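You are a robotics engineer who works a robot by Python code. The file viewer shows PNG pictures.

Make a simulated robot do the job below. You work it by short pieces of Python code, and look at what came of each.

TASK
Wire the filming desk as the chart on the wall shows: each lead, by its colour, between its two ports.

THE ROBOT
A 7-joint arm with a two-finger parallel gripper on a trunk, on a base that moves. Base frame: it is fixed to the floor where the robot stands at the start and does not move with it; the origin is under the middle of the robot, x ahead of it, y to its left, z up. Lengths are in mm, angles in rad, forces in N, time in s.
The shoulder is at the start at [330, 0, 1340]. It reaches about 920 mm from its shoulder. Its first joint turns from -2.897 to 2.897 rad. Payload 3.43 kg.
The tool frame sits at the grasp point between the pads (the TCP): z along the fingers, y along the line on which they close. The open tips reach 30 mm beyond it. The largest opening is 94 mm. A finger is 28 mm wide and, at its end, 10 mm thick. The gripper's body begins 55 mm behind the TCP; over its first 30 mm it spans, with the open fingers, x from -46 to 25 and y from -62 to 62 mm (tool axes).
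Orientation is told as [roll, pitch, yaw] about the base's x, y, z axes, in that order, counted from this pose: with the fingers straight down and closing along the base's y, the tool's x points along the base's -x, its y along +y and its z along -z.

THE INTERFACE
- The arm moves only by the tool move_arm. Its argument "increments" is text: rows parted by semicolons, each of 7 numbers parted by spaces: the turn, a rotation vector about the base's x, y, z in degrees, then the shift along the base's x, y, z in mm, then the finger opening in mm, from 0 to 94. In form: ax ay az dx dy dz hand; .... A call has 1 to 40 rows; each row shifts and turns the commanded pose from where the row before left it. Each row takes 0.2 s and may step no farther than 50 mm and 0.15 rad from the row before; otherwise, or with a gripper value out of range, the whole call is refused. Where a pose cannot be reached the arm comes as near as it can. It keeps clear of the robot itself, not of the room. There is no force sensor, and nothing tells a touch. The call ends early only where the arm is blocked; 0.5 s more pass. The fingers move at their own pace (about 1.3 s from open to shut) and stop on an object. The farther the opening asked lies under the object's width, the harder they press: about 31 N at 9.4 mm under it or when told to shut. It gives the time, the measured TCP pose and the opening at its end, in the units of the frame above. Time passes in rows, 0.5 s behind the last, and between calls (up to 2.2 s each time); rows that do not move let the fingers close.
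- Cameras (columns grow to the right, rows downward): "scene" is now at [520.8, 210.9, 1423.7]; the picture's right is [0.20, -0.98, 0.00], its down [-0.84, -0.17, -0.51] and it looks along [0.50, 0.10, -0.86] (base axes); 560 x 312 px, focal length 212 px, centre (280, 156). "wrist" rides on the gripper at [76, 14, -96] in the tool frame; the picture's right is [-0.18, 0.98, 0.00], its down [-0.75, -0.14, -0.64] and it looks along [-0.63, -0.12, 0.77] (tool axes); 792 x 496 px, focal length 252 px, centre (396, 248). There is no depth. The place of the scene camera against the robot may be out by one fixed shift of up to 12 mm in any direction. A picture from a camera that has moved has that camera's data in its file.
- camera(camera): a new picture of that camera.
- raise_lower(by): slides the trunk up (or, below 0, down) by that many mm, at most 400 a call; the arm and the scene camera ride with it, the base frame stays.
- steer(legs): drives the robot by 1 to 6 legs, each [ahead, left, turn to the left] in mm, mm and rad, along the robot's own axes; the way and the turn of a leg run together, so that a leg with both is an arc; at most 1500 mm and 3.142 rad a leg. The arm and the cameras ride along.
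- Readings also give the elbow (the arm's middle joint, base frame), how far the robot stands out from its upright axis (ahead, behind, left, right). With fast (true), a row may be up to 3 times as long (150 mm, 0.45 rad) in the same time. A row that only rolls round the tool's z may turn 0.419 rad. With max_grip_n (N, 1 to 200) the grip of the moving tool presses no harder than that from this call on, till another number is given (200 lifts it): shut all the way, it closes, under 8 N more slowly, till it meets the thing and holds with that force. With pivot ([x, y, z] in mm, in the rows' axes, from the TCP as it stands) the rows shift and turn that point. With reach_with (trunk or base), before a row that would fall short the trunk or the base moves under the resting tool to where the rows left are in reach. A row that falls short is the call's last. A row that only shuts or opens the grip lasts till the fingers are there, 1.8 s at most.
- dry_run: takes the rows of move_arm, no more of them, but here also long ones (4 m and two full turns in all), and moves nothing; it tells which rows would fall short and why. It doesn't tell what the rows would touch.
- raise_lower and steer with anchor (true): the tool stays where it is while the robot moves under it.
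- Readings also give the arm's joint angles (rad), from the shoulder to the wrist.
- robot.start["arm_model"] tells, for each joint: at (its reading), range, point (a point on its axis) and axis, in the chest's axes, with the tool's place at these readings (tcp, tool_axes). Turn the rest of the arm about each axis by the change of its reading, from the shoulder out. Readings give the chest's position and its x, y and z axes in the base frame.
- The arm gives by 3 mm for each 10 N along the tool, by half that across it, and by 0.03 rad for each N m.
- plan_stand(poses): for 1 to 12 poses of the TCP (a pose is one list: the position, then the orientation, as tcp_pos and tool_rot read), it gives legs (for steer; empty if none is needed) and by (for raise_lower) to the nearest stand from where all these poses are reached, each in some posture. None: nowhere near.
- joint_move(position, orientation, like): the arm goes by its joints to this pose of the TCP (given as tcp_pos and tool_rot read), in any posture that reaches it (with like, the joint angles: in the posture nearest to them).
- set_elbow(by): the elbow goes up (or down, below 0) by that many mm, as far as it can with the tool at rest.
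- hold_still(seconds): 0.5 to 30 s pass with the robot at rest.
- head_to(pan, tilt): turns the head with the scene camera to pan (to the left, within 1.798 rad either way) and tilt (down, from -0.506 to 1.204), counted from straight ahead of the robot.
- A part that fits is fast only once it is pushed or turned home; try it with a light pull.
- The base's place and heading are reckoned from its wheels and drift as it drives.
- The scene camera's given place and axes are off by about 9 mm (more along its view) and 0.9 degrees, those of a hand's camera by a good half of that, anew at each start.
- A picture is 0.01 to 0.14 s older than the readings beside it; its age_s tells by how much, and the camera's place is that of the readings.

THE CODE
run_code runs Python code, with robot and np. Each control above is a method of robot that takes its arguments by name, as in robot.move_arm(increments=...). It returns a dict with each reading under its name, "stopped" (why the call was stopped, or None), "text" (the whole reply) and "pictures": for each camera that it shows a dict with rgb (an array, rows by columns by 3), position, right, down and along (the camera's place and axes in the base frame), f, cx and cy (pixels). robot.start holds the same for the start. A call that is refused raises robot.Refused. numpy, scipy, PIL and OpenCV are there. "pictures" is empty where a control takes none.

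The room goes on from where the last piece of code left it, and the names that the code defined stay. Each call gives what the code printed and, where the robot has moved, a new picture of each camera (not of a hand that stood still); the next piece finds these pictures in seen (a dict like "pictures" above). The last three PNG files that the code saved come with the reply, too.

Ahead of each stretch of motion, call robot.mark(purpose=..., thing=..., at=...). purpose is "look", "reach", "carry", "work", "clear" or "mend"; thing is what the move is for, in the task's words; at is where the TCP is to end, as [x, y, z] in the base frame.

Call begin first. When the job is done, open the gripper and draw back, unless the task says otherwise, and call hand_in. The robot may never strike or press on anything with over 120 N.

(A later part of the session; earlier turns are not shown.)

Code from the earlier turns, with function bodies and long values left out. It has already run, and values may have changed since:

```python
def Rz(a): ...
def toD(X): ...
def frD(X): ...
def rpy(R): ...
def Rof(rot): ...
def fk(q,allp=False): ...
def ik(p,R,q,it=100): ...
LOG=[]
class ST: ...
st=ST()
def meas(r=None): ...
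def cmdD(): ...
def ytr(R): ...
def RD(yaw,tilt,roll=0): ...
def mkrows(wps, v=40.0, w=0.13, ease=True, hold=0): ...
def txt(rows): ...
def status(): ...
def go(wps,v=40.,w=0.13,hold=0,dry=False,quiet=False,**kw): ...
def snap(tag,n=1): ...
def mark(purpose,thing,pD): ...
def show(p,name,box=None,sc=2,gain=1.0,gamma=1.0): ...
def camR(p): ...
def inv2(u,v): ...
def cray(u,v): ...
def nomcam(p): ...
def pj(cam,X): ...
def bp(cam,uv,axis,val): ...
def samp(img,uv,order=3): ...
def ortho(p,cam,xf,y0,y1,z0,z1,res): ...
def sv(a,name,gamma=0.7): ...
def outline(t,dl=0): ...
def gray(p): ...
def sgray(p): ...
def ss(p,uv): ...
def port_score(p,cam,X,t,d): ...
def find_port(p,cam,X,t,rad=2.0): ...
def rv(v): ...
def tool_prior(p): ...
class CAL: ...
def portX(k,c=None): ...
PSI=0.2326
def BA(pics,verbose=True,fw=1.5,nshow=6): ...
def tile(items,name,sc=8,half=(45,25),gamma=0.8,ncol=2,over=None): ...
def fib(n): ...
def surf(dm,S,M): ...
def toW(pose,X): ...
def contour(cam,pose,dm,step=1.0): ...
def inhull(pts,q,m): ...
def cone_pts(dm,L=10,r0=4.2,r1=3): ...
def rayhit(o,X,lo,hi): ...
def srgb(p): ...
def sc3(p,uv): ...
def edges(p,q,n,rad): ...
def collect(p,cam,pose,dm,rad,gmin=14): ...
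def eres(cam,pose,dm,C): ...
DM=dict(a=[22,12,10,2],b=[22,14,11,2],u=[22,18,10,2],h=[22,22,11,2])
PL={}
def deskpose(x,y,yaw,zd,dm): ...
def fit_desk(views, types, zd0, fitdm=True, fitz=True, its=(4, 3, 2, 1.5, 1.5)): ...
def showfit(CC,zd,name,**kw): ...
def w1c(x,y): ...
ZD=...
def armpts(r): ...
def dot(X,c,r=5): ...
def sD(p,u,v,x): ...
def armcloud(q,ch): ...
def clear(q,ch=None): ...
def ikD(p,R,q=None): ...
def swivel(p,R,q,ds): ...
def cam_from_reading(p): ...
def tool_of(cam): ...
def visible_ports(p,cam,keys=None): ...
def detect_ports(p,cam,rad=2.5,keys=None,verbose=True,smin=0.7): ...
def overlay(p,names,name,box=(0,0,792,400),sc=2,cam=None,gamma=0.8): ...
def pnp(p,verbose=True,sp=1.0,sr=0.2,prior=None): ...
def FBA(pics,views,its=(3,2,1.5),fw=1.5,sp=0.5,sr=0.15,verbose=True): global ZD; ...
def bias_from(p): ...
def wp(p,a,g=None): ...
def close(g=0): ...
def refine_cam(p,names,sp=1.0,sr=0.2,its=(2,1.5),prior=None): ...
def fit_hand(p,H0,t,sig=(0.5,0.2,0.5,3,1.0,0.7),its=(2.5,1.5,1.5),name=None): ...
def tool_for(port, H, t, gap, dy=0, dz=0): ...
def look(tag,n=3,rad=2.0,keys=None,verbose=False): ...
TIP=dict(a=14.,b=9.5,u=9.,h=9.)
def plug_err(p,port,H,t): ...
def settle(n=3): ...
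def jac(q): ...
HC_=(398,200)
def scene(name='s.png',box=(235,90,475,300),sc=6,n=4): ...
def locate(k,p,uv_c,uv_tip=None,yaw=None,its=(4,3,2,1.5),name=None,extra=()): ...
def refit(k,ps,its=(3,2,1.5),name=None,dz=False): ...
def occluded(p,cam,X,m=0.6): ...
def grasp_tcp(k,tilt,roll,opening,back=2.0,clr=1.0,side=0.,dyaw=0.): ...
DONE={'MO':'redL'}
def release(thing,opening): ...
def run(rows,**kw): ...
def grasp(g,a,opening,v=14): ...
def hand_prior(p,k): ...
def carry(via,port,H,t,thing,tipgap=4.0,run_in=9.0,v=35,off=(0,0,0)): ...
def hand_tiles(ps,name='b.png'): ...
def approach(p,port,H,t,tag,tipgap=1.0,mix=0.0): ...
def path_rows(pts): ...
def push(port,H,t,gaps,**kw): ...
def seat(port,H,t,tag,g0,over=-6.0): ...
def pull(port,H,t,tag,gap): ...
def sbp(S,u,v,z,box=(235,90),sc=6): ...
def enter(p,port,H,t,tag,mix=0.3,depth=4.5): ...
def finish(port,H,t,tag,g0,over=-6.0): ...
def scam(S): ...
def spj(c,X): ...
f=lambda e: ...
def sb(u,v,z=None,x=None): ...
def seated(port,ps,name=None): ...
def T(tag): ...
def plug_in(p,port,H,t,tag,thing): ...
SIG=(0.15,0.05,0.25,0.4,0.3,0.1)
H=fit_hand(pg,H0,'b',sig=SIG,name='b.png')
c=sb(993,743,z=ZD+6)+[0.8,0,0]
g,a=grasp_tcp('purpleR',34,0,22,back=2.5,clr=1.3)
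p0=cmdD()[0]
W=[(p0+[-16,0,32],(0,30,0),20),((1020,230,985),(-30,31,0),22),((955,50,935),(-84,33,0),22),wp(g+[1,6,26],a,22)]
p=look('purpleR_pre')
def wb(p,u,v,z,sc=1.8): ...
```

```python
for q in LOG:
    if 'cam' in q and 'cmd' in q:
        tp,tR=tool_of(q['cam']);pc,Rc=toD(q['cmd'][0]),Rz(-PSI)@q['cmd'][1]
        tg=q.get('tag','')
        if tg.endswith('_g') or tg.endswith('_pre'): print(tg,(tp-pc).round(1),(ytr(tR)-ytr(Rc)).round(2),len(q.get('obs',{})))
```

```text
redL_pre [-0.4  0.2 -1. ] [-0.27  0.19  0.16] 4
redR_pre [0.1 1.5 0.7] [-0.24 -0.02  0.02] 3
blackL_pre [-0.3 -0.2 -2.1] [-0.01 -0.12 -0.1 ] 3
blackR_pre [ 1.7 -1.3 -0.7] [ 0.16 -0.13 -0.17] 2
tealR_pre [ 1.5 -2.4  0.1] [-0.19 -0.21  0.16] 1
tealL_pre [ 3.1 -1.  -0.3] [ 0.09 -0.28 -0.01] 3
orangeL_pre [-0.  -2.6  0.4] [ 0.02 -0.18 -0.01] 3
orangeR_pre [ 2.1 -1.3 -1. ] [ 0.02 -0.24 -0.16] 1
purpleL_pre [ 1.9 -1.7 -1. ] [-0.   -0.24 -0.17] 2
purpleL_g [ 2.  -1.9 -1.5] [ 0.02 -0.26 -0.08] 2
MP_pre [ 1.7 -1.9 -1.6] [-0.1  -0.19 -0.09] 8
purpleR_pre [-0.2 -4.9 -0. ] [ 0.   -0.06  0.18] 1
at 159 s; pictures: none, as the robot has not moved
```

```python
for q in LOG:
    if 'cam' in q and 'cmd' in q:
        tp,tR=tool_of(q['cam']);pc,Rc=toD(q['cmd'][0]),Rz(-PSI)@q['cmd'][1]
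        tg=q.get('tag','')
        if not(tg.endswith('_home') or tg.endswith('_pull')): print(tg,(tp-pc).round(1),(ytr(tR)-ytr(Rc)).round(2),len(q.get('obs',{})))
print(robot.move_arm.__doc__)
print(st.r['text'])
```

```text
w1 [-0.1  0.3 -1.1] [-0.05 -0.02 -0.05] 6
s1 [-0.7 -1.  -1.1] [-0.29 -0.17  0.24] 13
s2 [ 0.4 -2.  -1.6] [-0.39 -0.2   0.17] 16
s3 [ 0.7  0.8 -3.5] [-0.   -0.21 -0.19] 13
redL_pre [-0.4  0.2 -1. ] [-0.27  0.19  0.16] 4
redL_low [-0.2  1.6 -1.5] [-0.06  0.06  0.01] 2
redL_grip [ 0.4 -0.3 -1. ] [-0.31  0.08 -0.02] 2
redL_hov [ 3.9 -0.3 -3.3] [-0.02 -0.21 -0.01] 11
redL_hov0 [ 4.   0.  -3.4] [ 0.03 -0.22 -0.07] 15
redL_hov1 [ 3.6 -0.1 -3.3] [ 0.01 -0.2  -0.07] 15
redL_hov2 [ 3.9  0.1 -3.4] [ 0.04 -0.22 -0.06] 15
redL_near [ 1.   0.5 -1.9] [-0.11 -0.11 -0.15] 14
redL_near0 [ 1.1  0.5 -1.8] [-0.05 -0.15 -0.14] 14
redL_near1 [ 1.   0.4 -1.9] [-0.05 -0.14 -0.15] 14
redL_near2 [ 1.5  2.  -1.6] [-0.13 -0.06 -0.23] 14
redL_near3 [ 0.3  1.4 -1.3] [-0.22  0.03 -0.33] 15
redL_in1 [ 0.3  1.3 -0.9] [-0.24 -0.45 -0.3 ] 14
redL_in2 [-1.3  0.9 -0.9] [ 0.12 -0.53 -0.05] 14
redL_in3 [-3.   0.9 -0.8] [ 0.13 -0.73 -0.02] 14
redL_in4 [-5.6  0.8 -0.4] [ 0.17 -1.33  0.04] 14
redL_rel [ 0.2 -0.3 -0.4] [-0.01 -0.11 -0.12] 14
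redR_pre [0.1 1.5 0.7] [-0.24 -0.02  0.02] 3
redR_pre2 [-0.9  0.7  0.8] [-0.05  0.06 -0.03] 2
redR_grip [ 0.2 -0.4  1.4] [-0.04  0.42 -0.09] 2
redR_grip2 [ 0.1 -0.3  1.5] [ 0.06  0.46 -0.  ] 2
redR_hov [-0.1 -0.2 -0.9] [-0.3  -0.14 -0.15] 5
redR_near [ 0.5  0.5 -0.8] [ 0.08 -0.31 -0.23] 4
redR_in1 [-0.1  1.  -1.2] [ 0.01 -0.15 -0.11] 5
redR_rel [ 0.9 -1.2 -0.6] [-0.23 -0.03  0.12] 3
blackL_pre [-0.3 -0.2 -2.1] [-0.01 -0.12 -0.1 ] 3
blackL_grip [ 1.1 -0.3 -1.5] [-0.03 -0.22 -0.03] 3
blackL_hov [ 1.  -0.3 -0.6] [ 0.18 -0.    0.11] 7
blackL_in [-0.5 -0.2 -0.8] [ 0.04 -0.05  0.24] 7
blackR_pre [ 1.7 -1.3 -0.7] [ 0.16 -0.13 -0.17] 2
blackR_grip [ 1.2  0.  -0.9] [ 0.05 -0.23 -0.16] 1
blackR_way [2.3 0.1 1.9] [-0.05  0.1  -0.14] 8
blackR_unhook [ 1.5 -1.  -0.9] [-0.12 -0.3  -0.01] 4
blackR_hov [ 0.4 -1.7 -1.6] [-0.14  0.01 -0.07] 10
blackR_near [ 0.9 -1.7 -0.9] [-0.27  0.13 -0.15] 10
blackR_in [-1.  -1.2 -1.3] [-0.05  0.12 -0.31] 11
tealR_pre [ 1.5 -2.4  0.1] [-0.19 -0.21  0.16] 1
tealR_grip [ 0.7 -1.  -0.1] [-0.13 -0.29 -0.02] 1
tealR_hov [ 1.1 -0.4 -1.1] [-0.15 -0.03  0.09] 6
tealR_in [-0.5 -0.7 -1. ] [-0.04 -0.39 -0.16] 6
tealL_pre [ 3.1 -1.  -0.3] [ 0.09 -0.28 -0.01] 3
tealL_grip [ 1.6 -1.2 -1.5] [-0.09 -0.27 -0.01] 2
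tealL_way [ 0.3 -1.8 -0.2] [ 0.14 -0.14  0.01] 6
tealL_hov [ 0.9 -2.3 -1.4] [-0.37 -0.24 -0.18] 5
tealL_near [ 0.3 -2.6 -2.4] [-0.28  0.22  0.14] 3
tealL_in [-1.2 -1.9 -1.6] [-0.2  -0.43 -0.15] 4
orangeL_pre [-0.  -2.6  0.4] [ 0.02 -0.18 -0.01] 3
orangeL_grip [ 1.1 -3.4 -0.6] [ 0.14 -0.13  0.04] 2
orangeL_hov [ 1.3 -1.5 -0.4] [-0.01  0.08  0.02] 5
orangeL_in [-0.4 -0.9 -0.3] [-0.28 -0.22 -0.19] 5
orangeL_home2 [-7.2 -1.1  0.2] [-0.02 -1.09 -0.27] 5
orangeR_pre [ 2.1 -1.3 -1. ] [ 0.02 -0.24 -0.16] 1
orangeR_low [ 0.8 -1.1 -0. ] [ 0.16 -0.17 -0.16] 1
orangeR_grip [ 1.3 -1.8  0.2] [ 0.   -0.19  0.19] 1
orangeR_way [ 2.5 -2.   0. ] [-0.2  -0.22 -0.14] 7
orangeR_hov [ 1.3 -1.9 -2.6] [-0.07 -0.21 -0.13] 11
orangeR_near [ 1.3 -2.1 -1.8] [-0.04 -0.13 -0.28] 11
orangeR_in [-0.7 -1.5 -1.7] [ 0.06 -0.45  0.12] 11
purpleL_pre [ 1.9 -1.7 -1. ] [-0.   -0.24 -0.17] 2
purpleL_g [ 2.  -1.9 -1.5] [ 0.02 -0.26 -0.08] 2
MP_pre [ 1.7 -1.9 -1.6] [-0.1  -0.19 -0.09] 8
MP_in [ 0.2 -1.6 -1.3] [-0.21 -0.39 -0.29] 7
purpleR_pre [-0.2 -4.9 -0. ] [ 0.   -0.06  0.18] 1
None
time_s: 159.3
tcp_pos: [913.5, 206.2, 860.2]
tool_rot: [0.004, -0.595, -1.463]
gripper_width: 21.8
joint angles: [0.372, 0.157, -0.524, 1.595, -0.518, -1.855, 1.714]
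elbow: [577.9, 249.9, 977.6]
joints allow a turn about the tool's z of: [1.222, -6.109]
trunk travel left (down, up): [-535.0, 75.0]
robot x, y, heading: [164.5, 171.6, 0.229]
stands out: [794.0, 450.0, 319.0, 312.0]
chest position: [486.4, 244.3, 1339.7]
chest axes: [[0.9737, 0.228, -0.0002], [-0.228, 0.9737, 0.0], [0.0002, 0.0001, 1.0]]
head pan, tilt: [0.049, 1.0]
at 159 s; pictures: none, as the robot has not moved
```

```python
def grasp2(ws,g,a,opening,v=11):
    rows,st.p,st.R,st.g=mkrows([wp(w,a,opening) for w in ws]+[wp(g,a,opening)],v=v,hold=1)
    rows.append(np.r_[np.zeros(6),0]);st.g=0;run(rows)
st.bp=np.array([0.8,-1.8,-0.1])
g,a=grasp_tcp('purpleR',34,0,20,back=2.5,clr=1.3);print(g,a)
ax=Rz(np.radians(a[0]))[:,0]
mark('reach','purple lead, right plug',g)
grasp2([g+ax*7+[0,0,13],g+ax*6.5+[0,0,2.5]],g,a,20)
pg=look('purpleR_g');H0=hand_prior(pg,'purpleR');H=fit_hand(pg,H0,'b',sig=SIG,name='b.png')
show(pg,'a.png',None,1.8,gamma=0.8)
```

```text
[937.05 -11.88 833.55] [-99.24  34.     0.  ]
t 161.5 tcpD [936.47 -11.47 832.3 ] [-99.12  34.09   0.14] err [ 0.22 -1.39 -1.35] [ 0.12 -0.06  0.14] grip 11.0 stop None q [0.361, 0.162, -0.517, 1.504, -0.503, -1.806, 1.791]
  vis [937.01 -11.28 833.02] [-99.14  34.22   0.07] -cmd [ 0.76 -1.2  -0.63] [0.09 0.07 0.07] -read [0.6  0.46 0.04] n 1 rms 0.00
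  off-centre before closing 0.08 yaw diff 0.1
  finger front corner behind body front 3.0, low corner [-13.18   0.    -5.21]
in hand: d [-0.03 -0.28  0.66  0.14 -0.07 -0.02] sd [0.15 0.13 0.49 0.41 0.3  0.1 ] n 27 rms 0.29
at 162 s; pictures: scene, wrist, b.png, a.png
```

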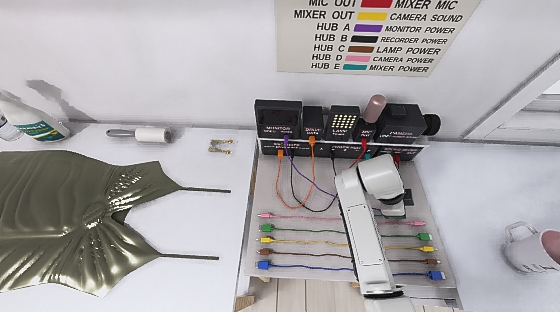

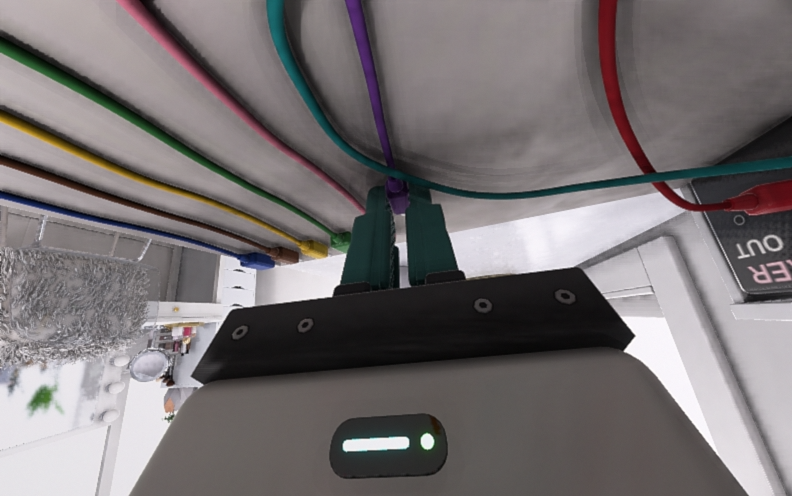

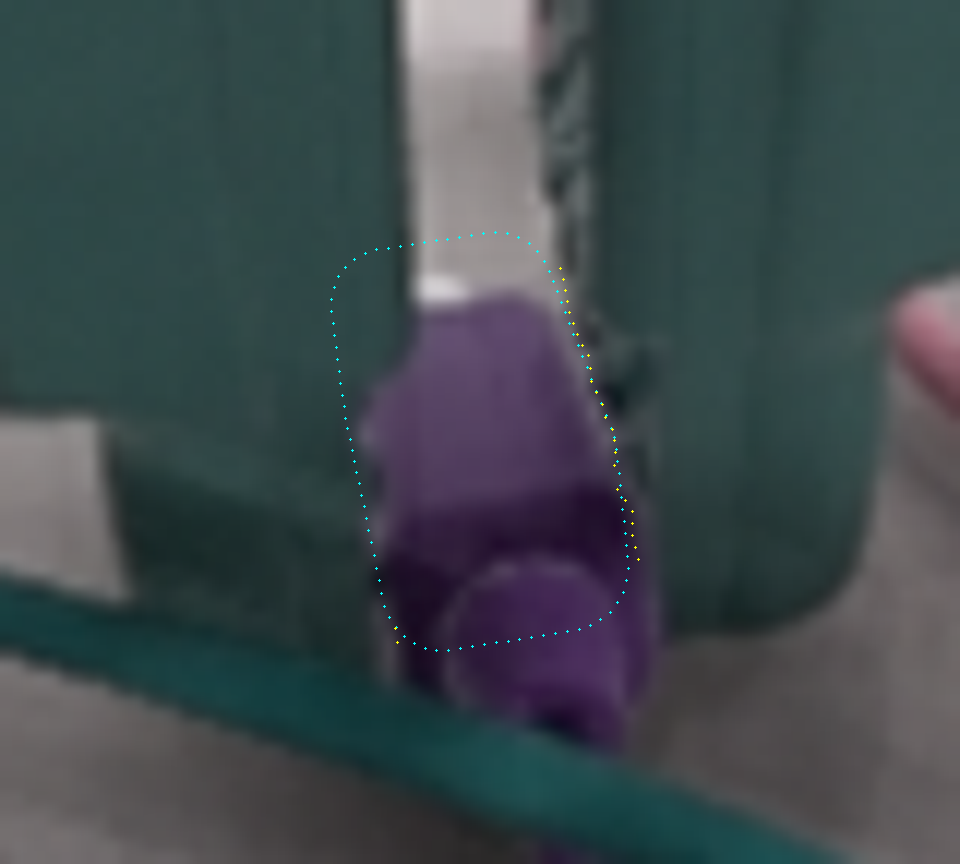

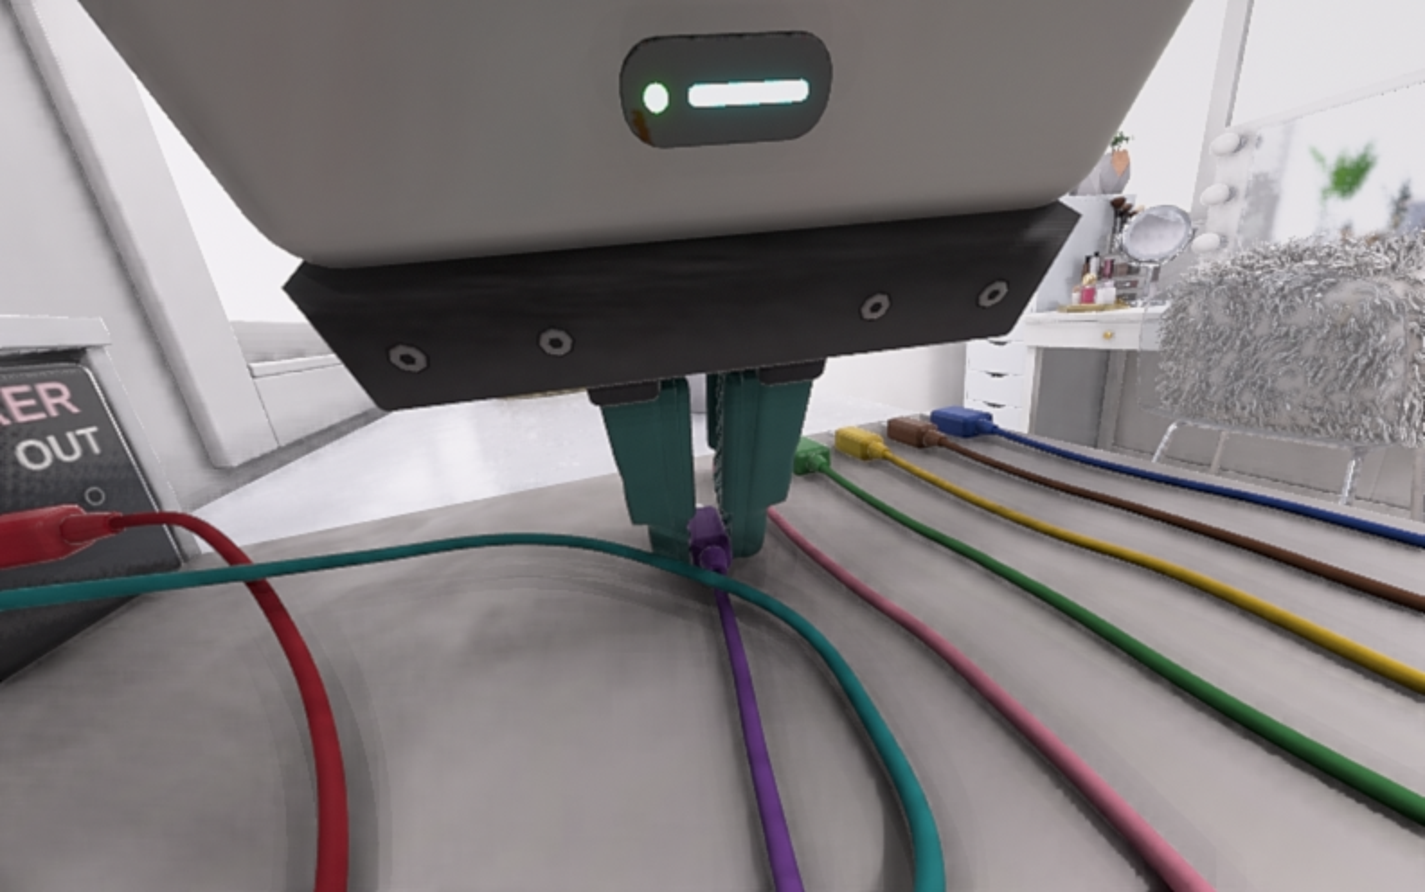

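```python
for dx in (-5,-8,-11):
    Hs=(H0[0]+H0[1][:,0]*dx,H0[1])
    Hf=fit_hand(pg,Hs,'b',sig=(4,0.1,0.25,0.4,0.3,0.3),its=(3,2,1.5,1.5),name='b.png' if dx==-8 else None)
    print(dx,H0[1].T@(Hf[0]-H0[0]))
```

```text
in hand: d [-1.95 -0.25  0.13 -0.08 -0.01  0.21] sd [0.63 0.12 0.26 0.4  0.3  0.33] n 26 rms 0.26
-5 [-6.95 -0.25  0.13]
in hand: d [ 1.02 -0.27  0.15 -0.09 -0.01  0.21] sd [0.65 0.12 0.27 0.4  0.3  0.33] n 27 rms 0.27
-8 [-6.98 -0.27  0.15]
in hand: d [ 3.92 -0.24  0.18 -0.07 -0.02  0.19] sd [0.67 0.13 0.28 0.4  0.3  0.32] n 25 rms 0.28
-11 [-7.08 -0.24  0.18]
at 162 s; pictures: b.png
```

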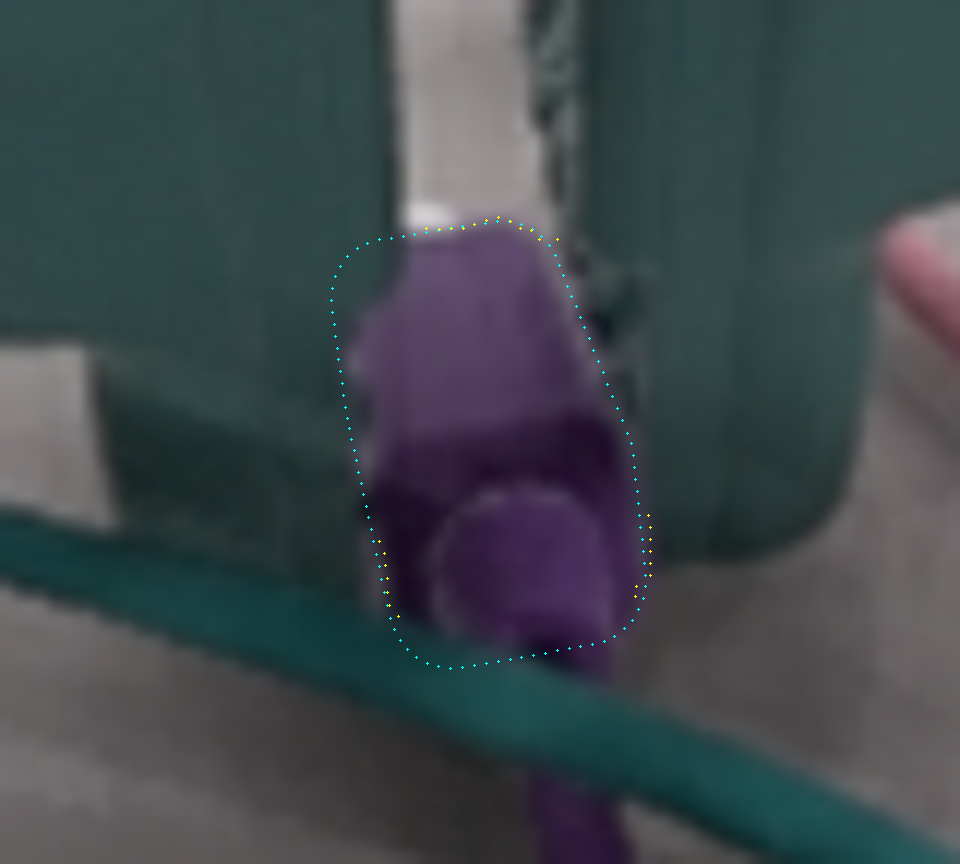

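```python
def trace(p,rgb_test,z,box=(0,0,792,300)):
    a=p['f32'];m=rgb_test(a[...,0],a[...,1],a[...,2]);m[:box[1]]=0;m[box[3]:]=0;m[:,:box[0]]=0;m[:,box[2]:]=0
    v,u=np.nonzero(m);return np.array([bp(p['cam'],(x,y),2,z) for x,y in zip(u,v)])
q=T('purpleR_pre')
for nm,ft in dict(pink=lambda r,g,b:(r>g*1.35)&(b>g*1.05)&(r>b*1.1)&(r>70),green=lambda r,g,b:(g>r*1.6)&(g>b*1.35)&(g>35)).items():
    P=trace(q,ft,ZD+2,(0,0,400,230))
    print(nm,[(y,np.median(P[abs(P[:,1]-y)<3,0]).round(1)) for y in range(-40,80,10) if (abs(P[:,1]-y)<3).sum()>3])
```

```text
pink [(-40, np.float64(906.8)), (-30, np.float64(907.2)), (-20, np.float64(907.1)), (-10, np.float64(907.1)), (0, np.float64(906.4)), (10, np.float64(905.8)), (20, np.float64(904.6)), (30, np.float64(903.2)), (40, np.float64(902.4)), (50, np.float64(902.8)), (60, np.float64(903.4)), (70, np.float64(902.6))]
green [(-40, np.float64(870.5)), (-30, np.float64(870.9)), (-20, np.float64(871.1)), (-10, np.float64(871.3)), (0, np.float64(870.6)), (10, np.float64(869.5)), (20, np.float64(869.0)), (30, np.float64(868.8)), (40, np.float64(869.0)), (50, np.float64(869.7)), (60, np.float64(870.8)), (70, np.float64(871.3))]
at 162 s; pictures: none, as the robot has not moved
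```

```python
Hs=(H0[0]+H0[1][:,0]*-7.0,H0[1])
a=np.array([-105,34.2,0]);R=RD(*a);c=np.array([884.2,6,ZD+6.1]);t1=c-R@Hs[0];print(t1)
st.bp=np.array([0.9,-1.3,-0.6])
mark('mend','purple lead, right plug: set down to grip anew',t1)
go([wp((926,-11,841),(-100,34.2,0),0),wp((902,0,843),(-103,34.2,0),0),wp(t1+[1,-1,6],a,0),wp(t1,a,0)],v=13,hold=1)
p=look('purpleR_set');show(p,'a.png',None,1.8,gamma=0.8)
Hf=fit_hand(p,Hs,'b',sig=(2,0.1,0.25,0.4,0.3,0.3),its=(3,2,1.5,1.5),name='b.png')
tp,tR=tool_of(p['cam']);print(tp+tR@Hs[0])
```

```text
[887.17  17.07 833.12]
t 163.2 tcpD [887.53  17.49 833.8 ] [-105.08   34.15    0.05] err [ 1.27 -0.88  0.08] [-0.08 -0.2   0.05] grip 11.0 stop None q [0.333, 0.054, -0.515, 1.63, -0.541, -1.906, 1.887]
  vis [887.47  17.13 834.03] [-105.15   34.2    -0.01] -cmd [ 1.21 -1.24  0.31] [-0.15 -0.15 -0.01] -read [0. 0. 0.] n 0 rms nan
in hand: d [-0.05 -0.24  0.16  0.01  0.02  0.06] sd [0.6  0.13 0.25 0.4  0.29 0.29] n 32 rms 0.3
[884.48   6.07 806.56]
at 163 s; pictures: scene, wrist, a.png, b.png
```

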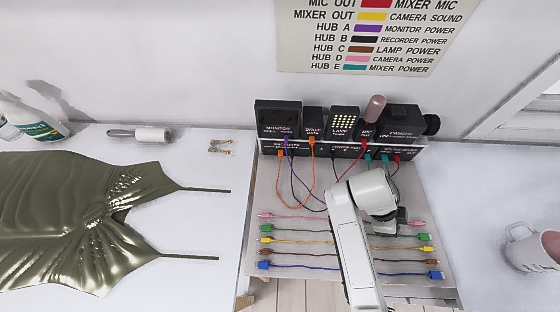

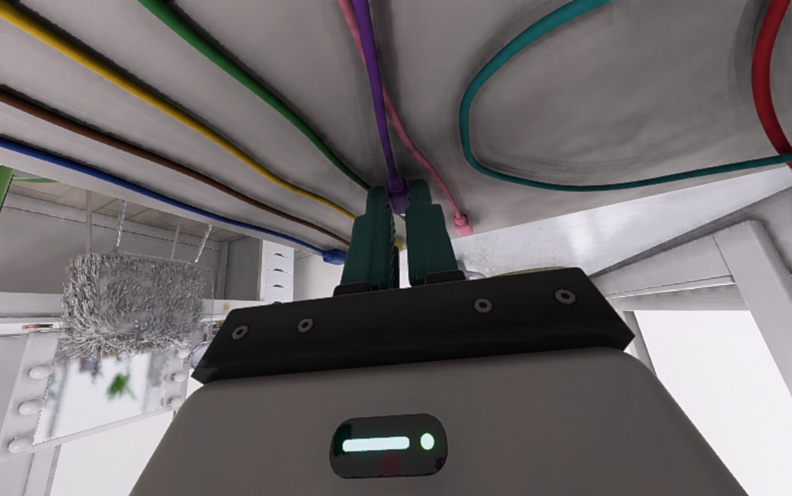

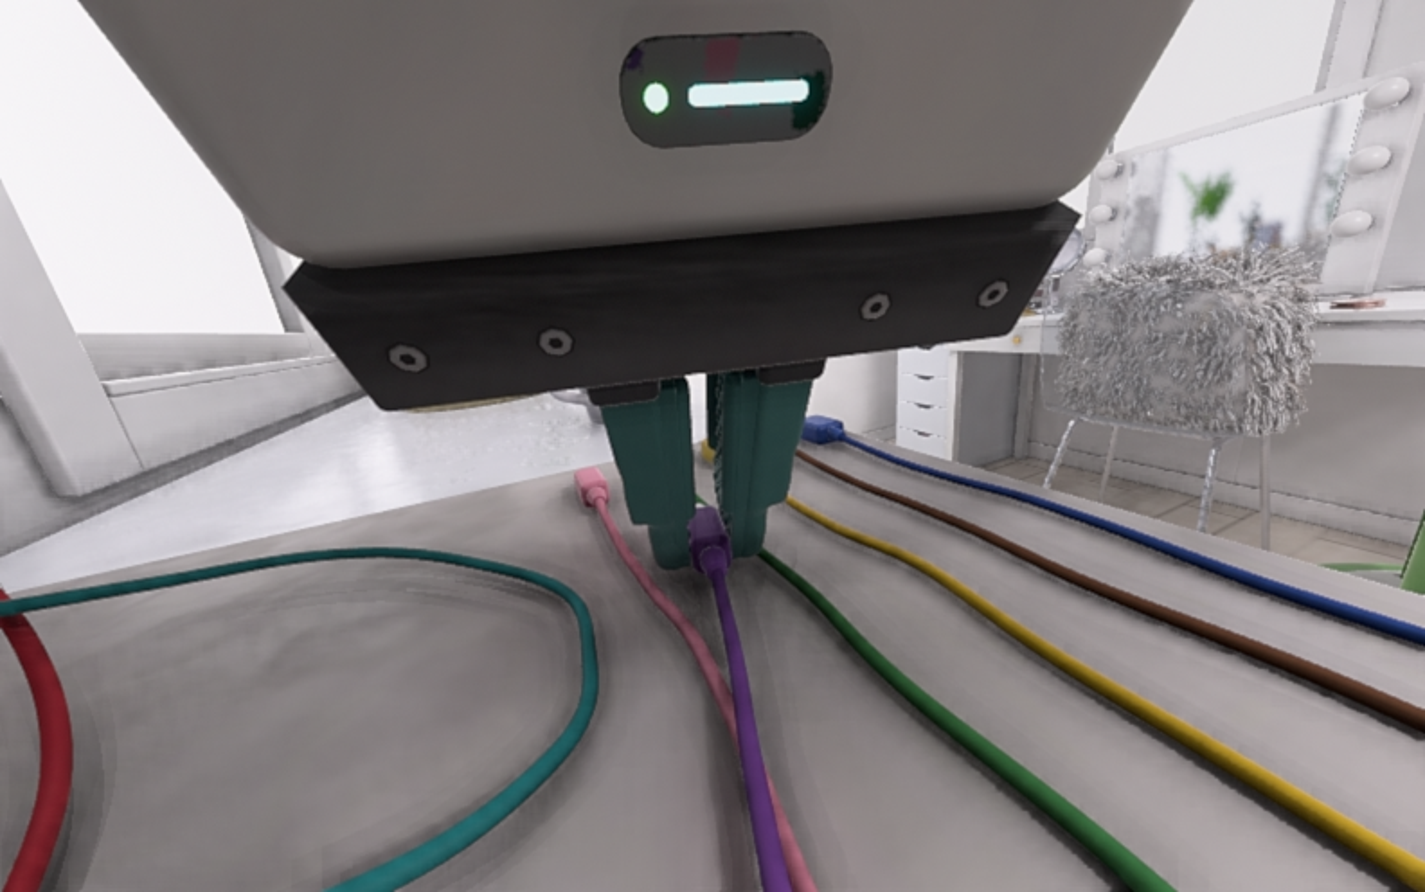

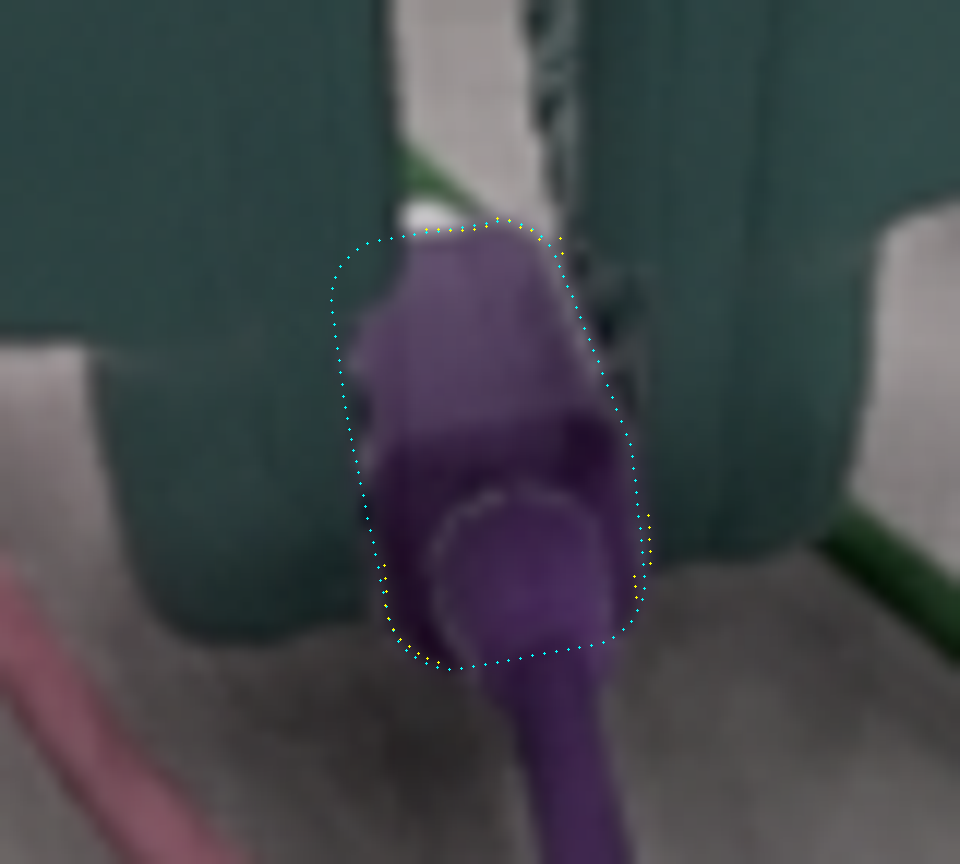

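```python
PL['purpleR']=np.array([884.5,6.1,-105.1])
g,a=grasp_tcp('purpleR',34,0,15.5,back=2.7,clr=1.3,side=0.3);print(g,a)
st.bp=np.array([1.1,-1.25,0.2])
rows=[np.r_[np.zeros(6),15.5]];st.g=15.5
r2,st.p,st.R,st.g=mkrows([wp(g,a,15.5)],v=4,hold=0);run(rows+r2)
p=look('purpleR_open');refit('purpleR',[p],its=(3,2,1.5),name='b.png')
H0=hand_prior(p,'purpleR');show(p,'a.png',(300,100,500,260),5,gamma=0.7)
```

```text
[889.5   23.48 833.55] [-105.1   34.     0. ]
t 164.8 tcpD [889.67  23.04 832.6 ] [-105.08   34.21    0.05] err [ 1.27 -1.69 -0.75] [0.02 0.06 0.05] grip 15.9 stop None q [0.323, 0.061, -0.522, 1.618, -0.534, -1.911, 1.906]
  vis [889.92  22.31 832.41] [-105.13   34.29   -0.02] -cmd [ 1.52 -2.42 -0.94] [-0.03  0.14 -0.02] -read [0. 0. 0.] n 0 rms nan
   purpleR [ 885.49    6.9  -105.48   -0.  ] [(64, 0.44)]
  off-centre before closing -0.21 yaw diff 0.4
  finger front corner behind body front 0.6, low corner [-10.7    0.    -5.81]
at 165 s; pictures: scene, wrist, b.png, a.png
```

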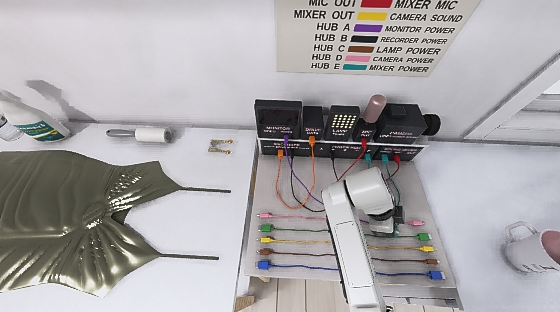

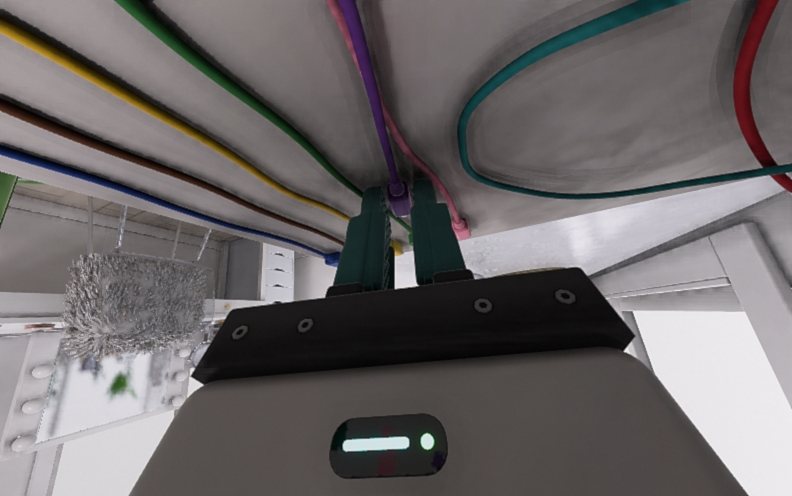

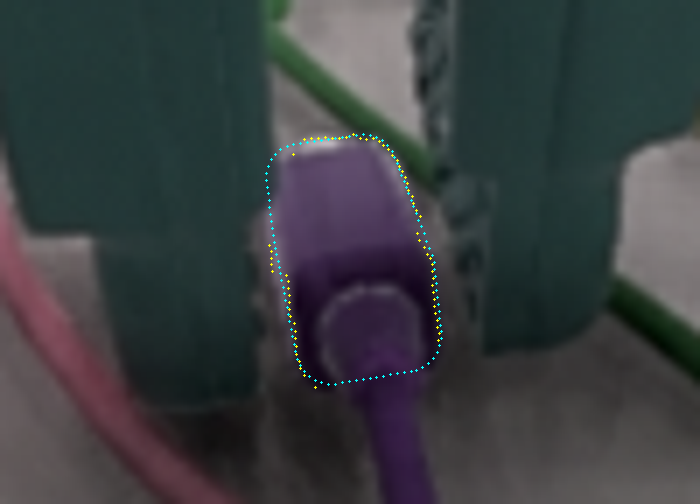

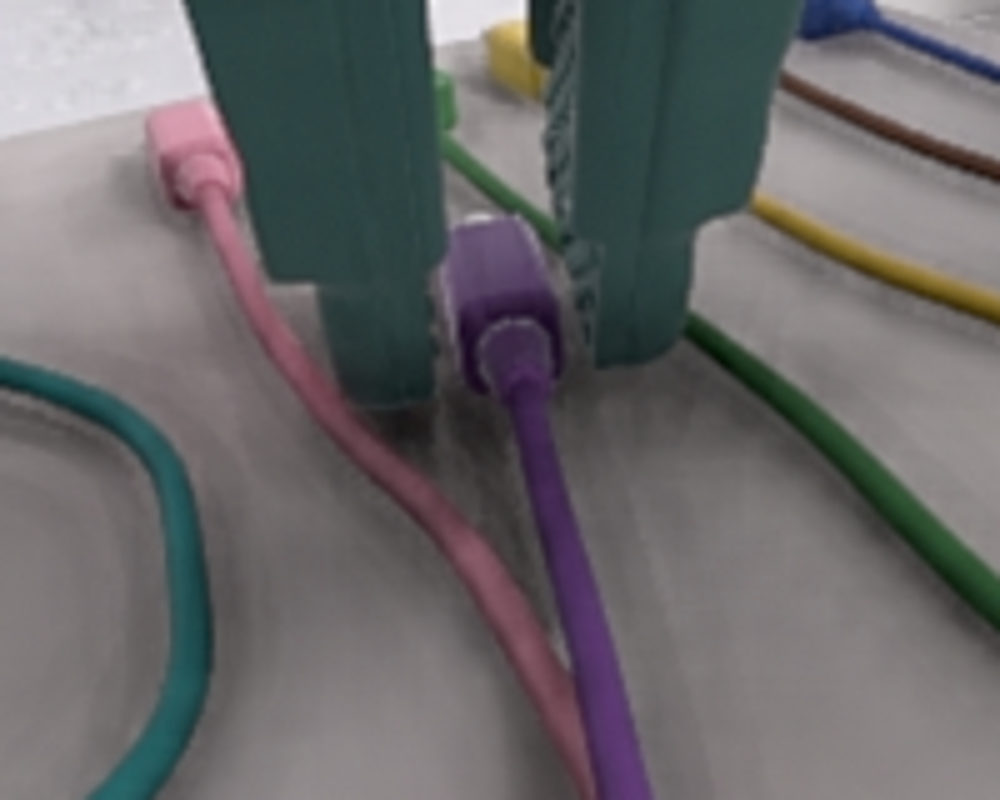

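```python
p0=cmdD()[0]
rows=path_rows([(p0+[0.6,3.0,0.3],ytr(cmdD()[1]),15.5)]);rows+=[np.r_[np.zeros(6),15.5],np.r_[np.zeros(6),0]];st.g=0;run(rows)
pg=look('purpleR_g2');H0=hand_prior(pg,'purpleR');H=fit_hand(pg,H0,'b',sig=(1.5,0.1,0.25,0.4,0.3,0.2),name='b.png')
show(pg,'a.png',(300,100,500,260),5,gamma=0.7)
```

```text
t 165.9 tcpD [889.94  26.37 833.5 ] [-105.2    34.49   -0.05] err [ 0.94 -1.36 -0.15] [-0.1   0.34 -0.05] grip 11.1 stop None q [0.316, 0.065, -0.525, 1.614, -0.531, -1.916, 1.915]
  vis [889.8   26.17 832.98] [-105.19   34.39   -0.06] -cmd [ 0.8  -1.56 -0.67] [-0.09  0.24 -0.06] -read [0. 0. 0.] n 0 rms nan
  off-centre before closing 0.95 yaw diff 0.3
  finger front corner behind body front 4.2, low corner [-14.33   0.    -5.24]
in hand: d [-0.23 -0.25  0.29  0.1  -0.02  0.02] sd [0.72 0.1  0.29 0.41 0.29 0.19] n 31 rms 0.25
at 166 s; pictures: scene, wrist, b.png, a.png
```

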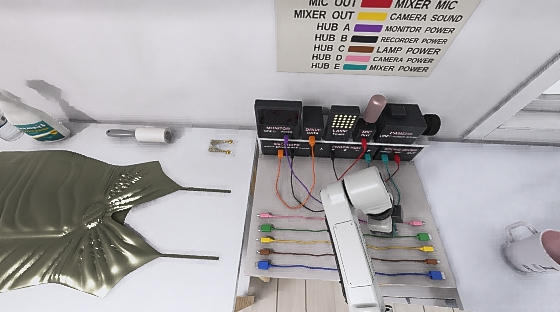

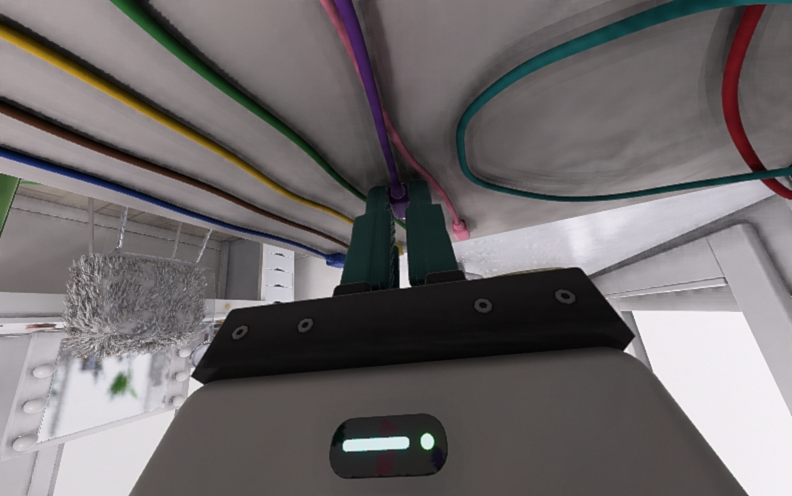

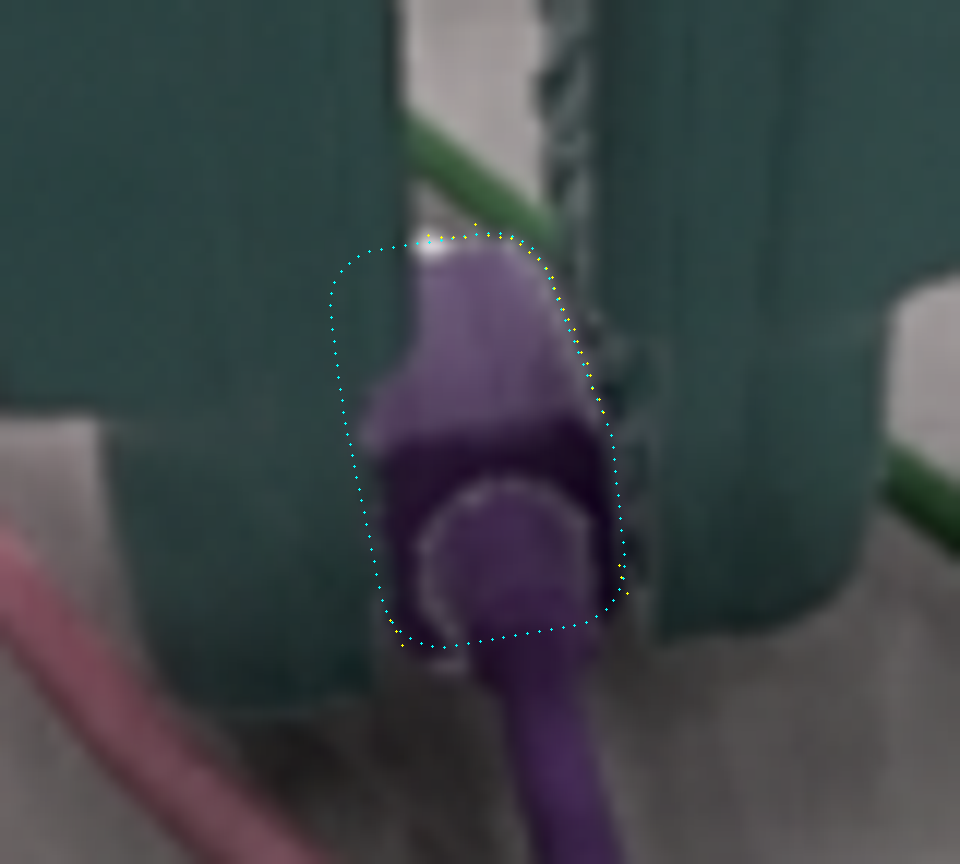

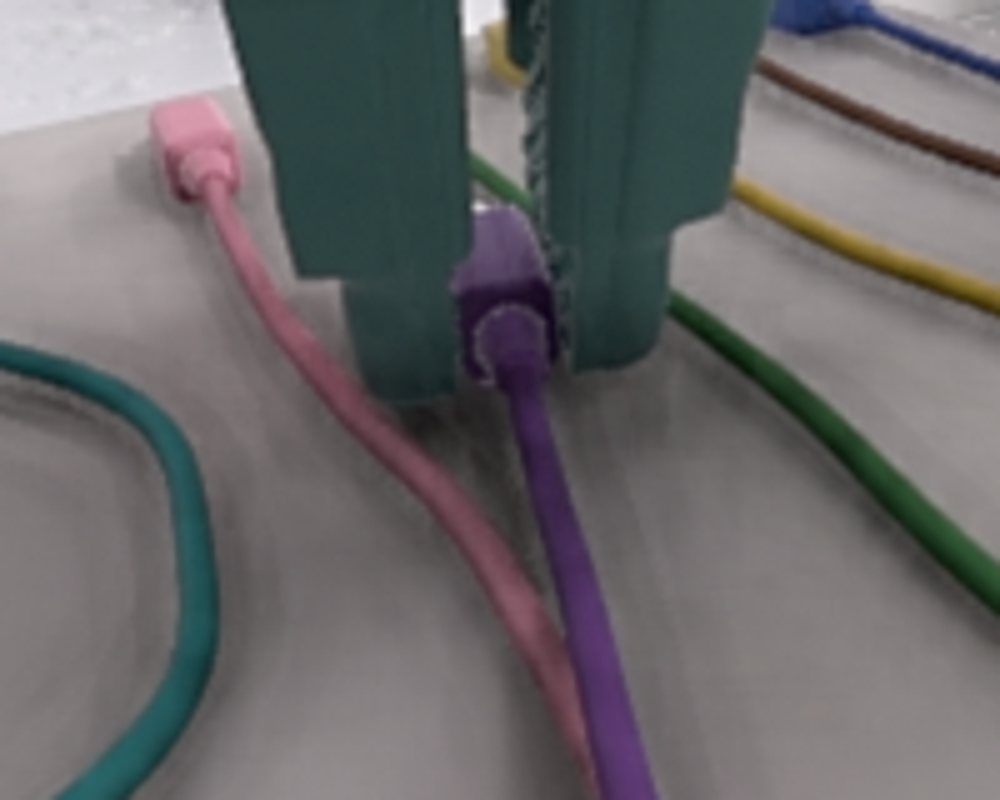

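```python
def wire(H,t):
    cam=(CAL.tm,CAL.Rm);d=DM[t];c,A=H;th=np.linspace(0,2*np.pi,28)
    P=[np.c_[np.full(28,-13.),4.3*np.cos(th),4.3*np.sin(th)],np.c_[np.full(28,-23.),2.7*np.cos(th),2.7*np.sin(th)],
       np.c_[np.full(12,-12.2),np.linspace(-d[1]/2+1,d[1]/2-1,12),np.full(12,5.2)]]
    if t in'ab': r=2.75 if t=='b' else 1.75;P.append(np.c_[np.full(28,13+TIP[t]),r*np.cos(th),r*np.sin(th)])
    return pj(cam,np.vstack(P)@A.T+c)
def hand_cmp(items,name='b.png'):
    cam=(CAL.tm,CAL.Rm)
    tile([(q,HC_) for q,h,t in items],name,sc=14,half=(24,28),ncol=len(items),over=[[(contour(cam,h,DM[t],1.5)[2],(0,255,255)),(wire(h,t),(255,255,0))] for q,h,t in items],gamma=0.55)
hand_cmp([(T('purpleL_g'),DONE['MP']['H'],'b'),(pg,H0,'b')])
```

```text
at 166 s; pictures: b.png
```

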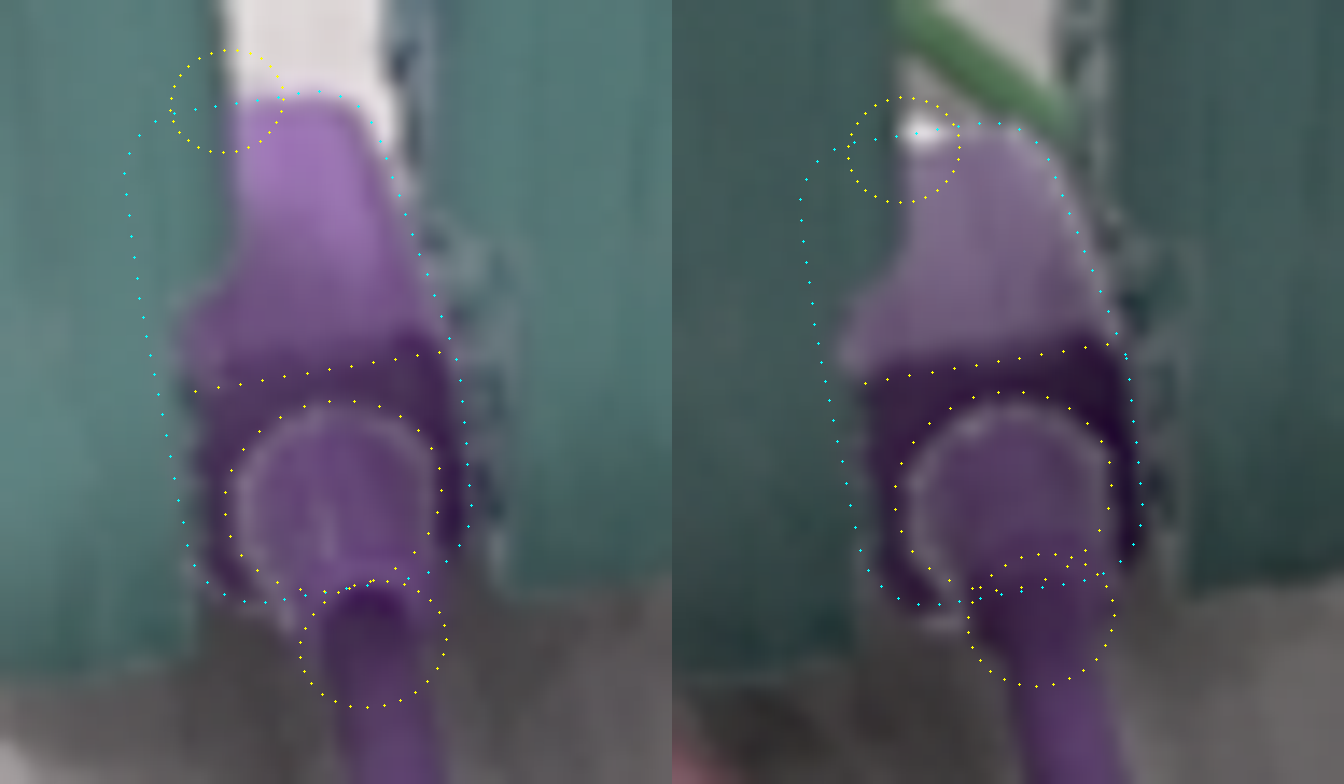

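```python
H=(H0[0]-H0[1][:,0]*0.6,H0[1])
st.bp=np.array([1.1,-1.5,-1.2]);st.ba=np.array([0,-0.15,0])
h1,a1=tool_for('HA',H,'b',TIP['b']+3.5);print(h1,a1)
mark('carry','purple lead, right plug to HUB A',tool_for('HA',H,'b',0)[0])
via=[((890,45,868),(-100,34,0),0),((905,125,908),(-65,34,0),0),((965,190,912),(-15,34,0),0)]
go(via+[(h1,a1,0)],v=35,dry=True)
go(via,v=35)
p=look('purpleR_way');show(p,'a.png',None,1.8,gamma=0.8);S=scene();print(st.r['elbow'],clear(st.r['joint angles']))
```

```text
[1073.44  199.21  864.86] [ 0.13 34.39  0.  ]
17 every row is in reach
t 169.1 tcpD [965.68 188.17 911.  ] [-15.18  34.26   0.14] err [ 0.68 -1.83 -1.  ] [-0.18  0.26  0.14] grip 11.1 stop None q [0.155, -0.04, -0.599, 1.998, -0.391, -1.487, 0.635]
  vis [965.86 188.36 911.46] [-15.14  34.2    0.15] -cmd [ 0.86 -1.64 -0.54] [-0.14  0.2   0.15] -read [ 0.17 -0.24  0.25] n 4 rms 0.05
[500.0, 266.3, 969.1] (np.float64(171.2), array([ 949.,  213., 1023.]), array([ 854.,  220., 1081.]), np.float64(949.0))
at 169 s; pictures: scene, wrist, a.png, s.png
```

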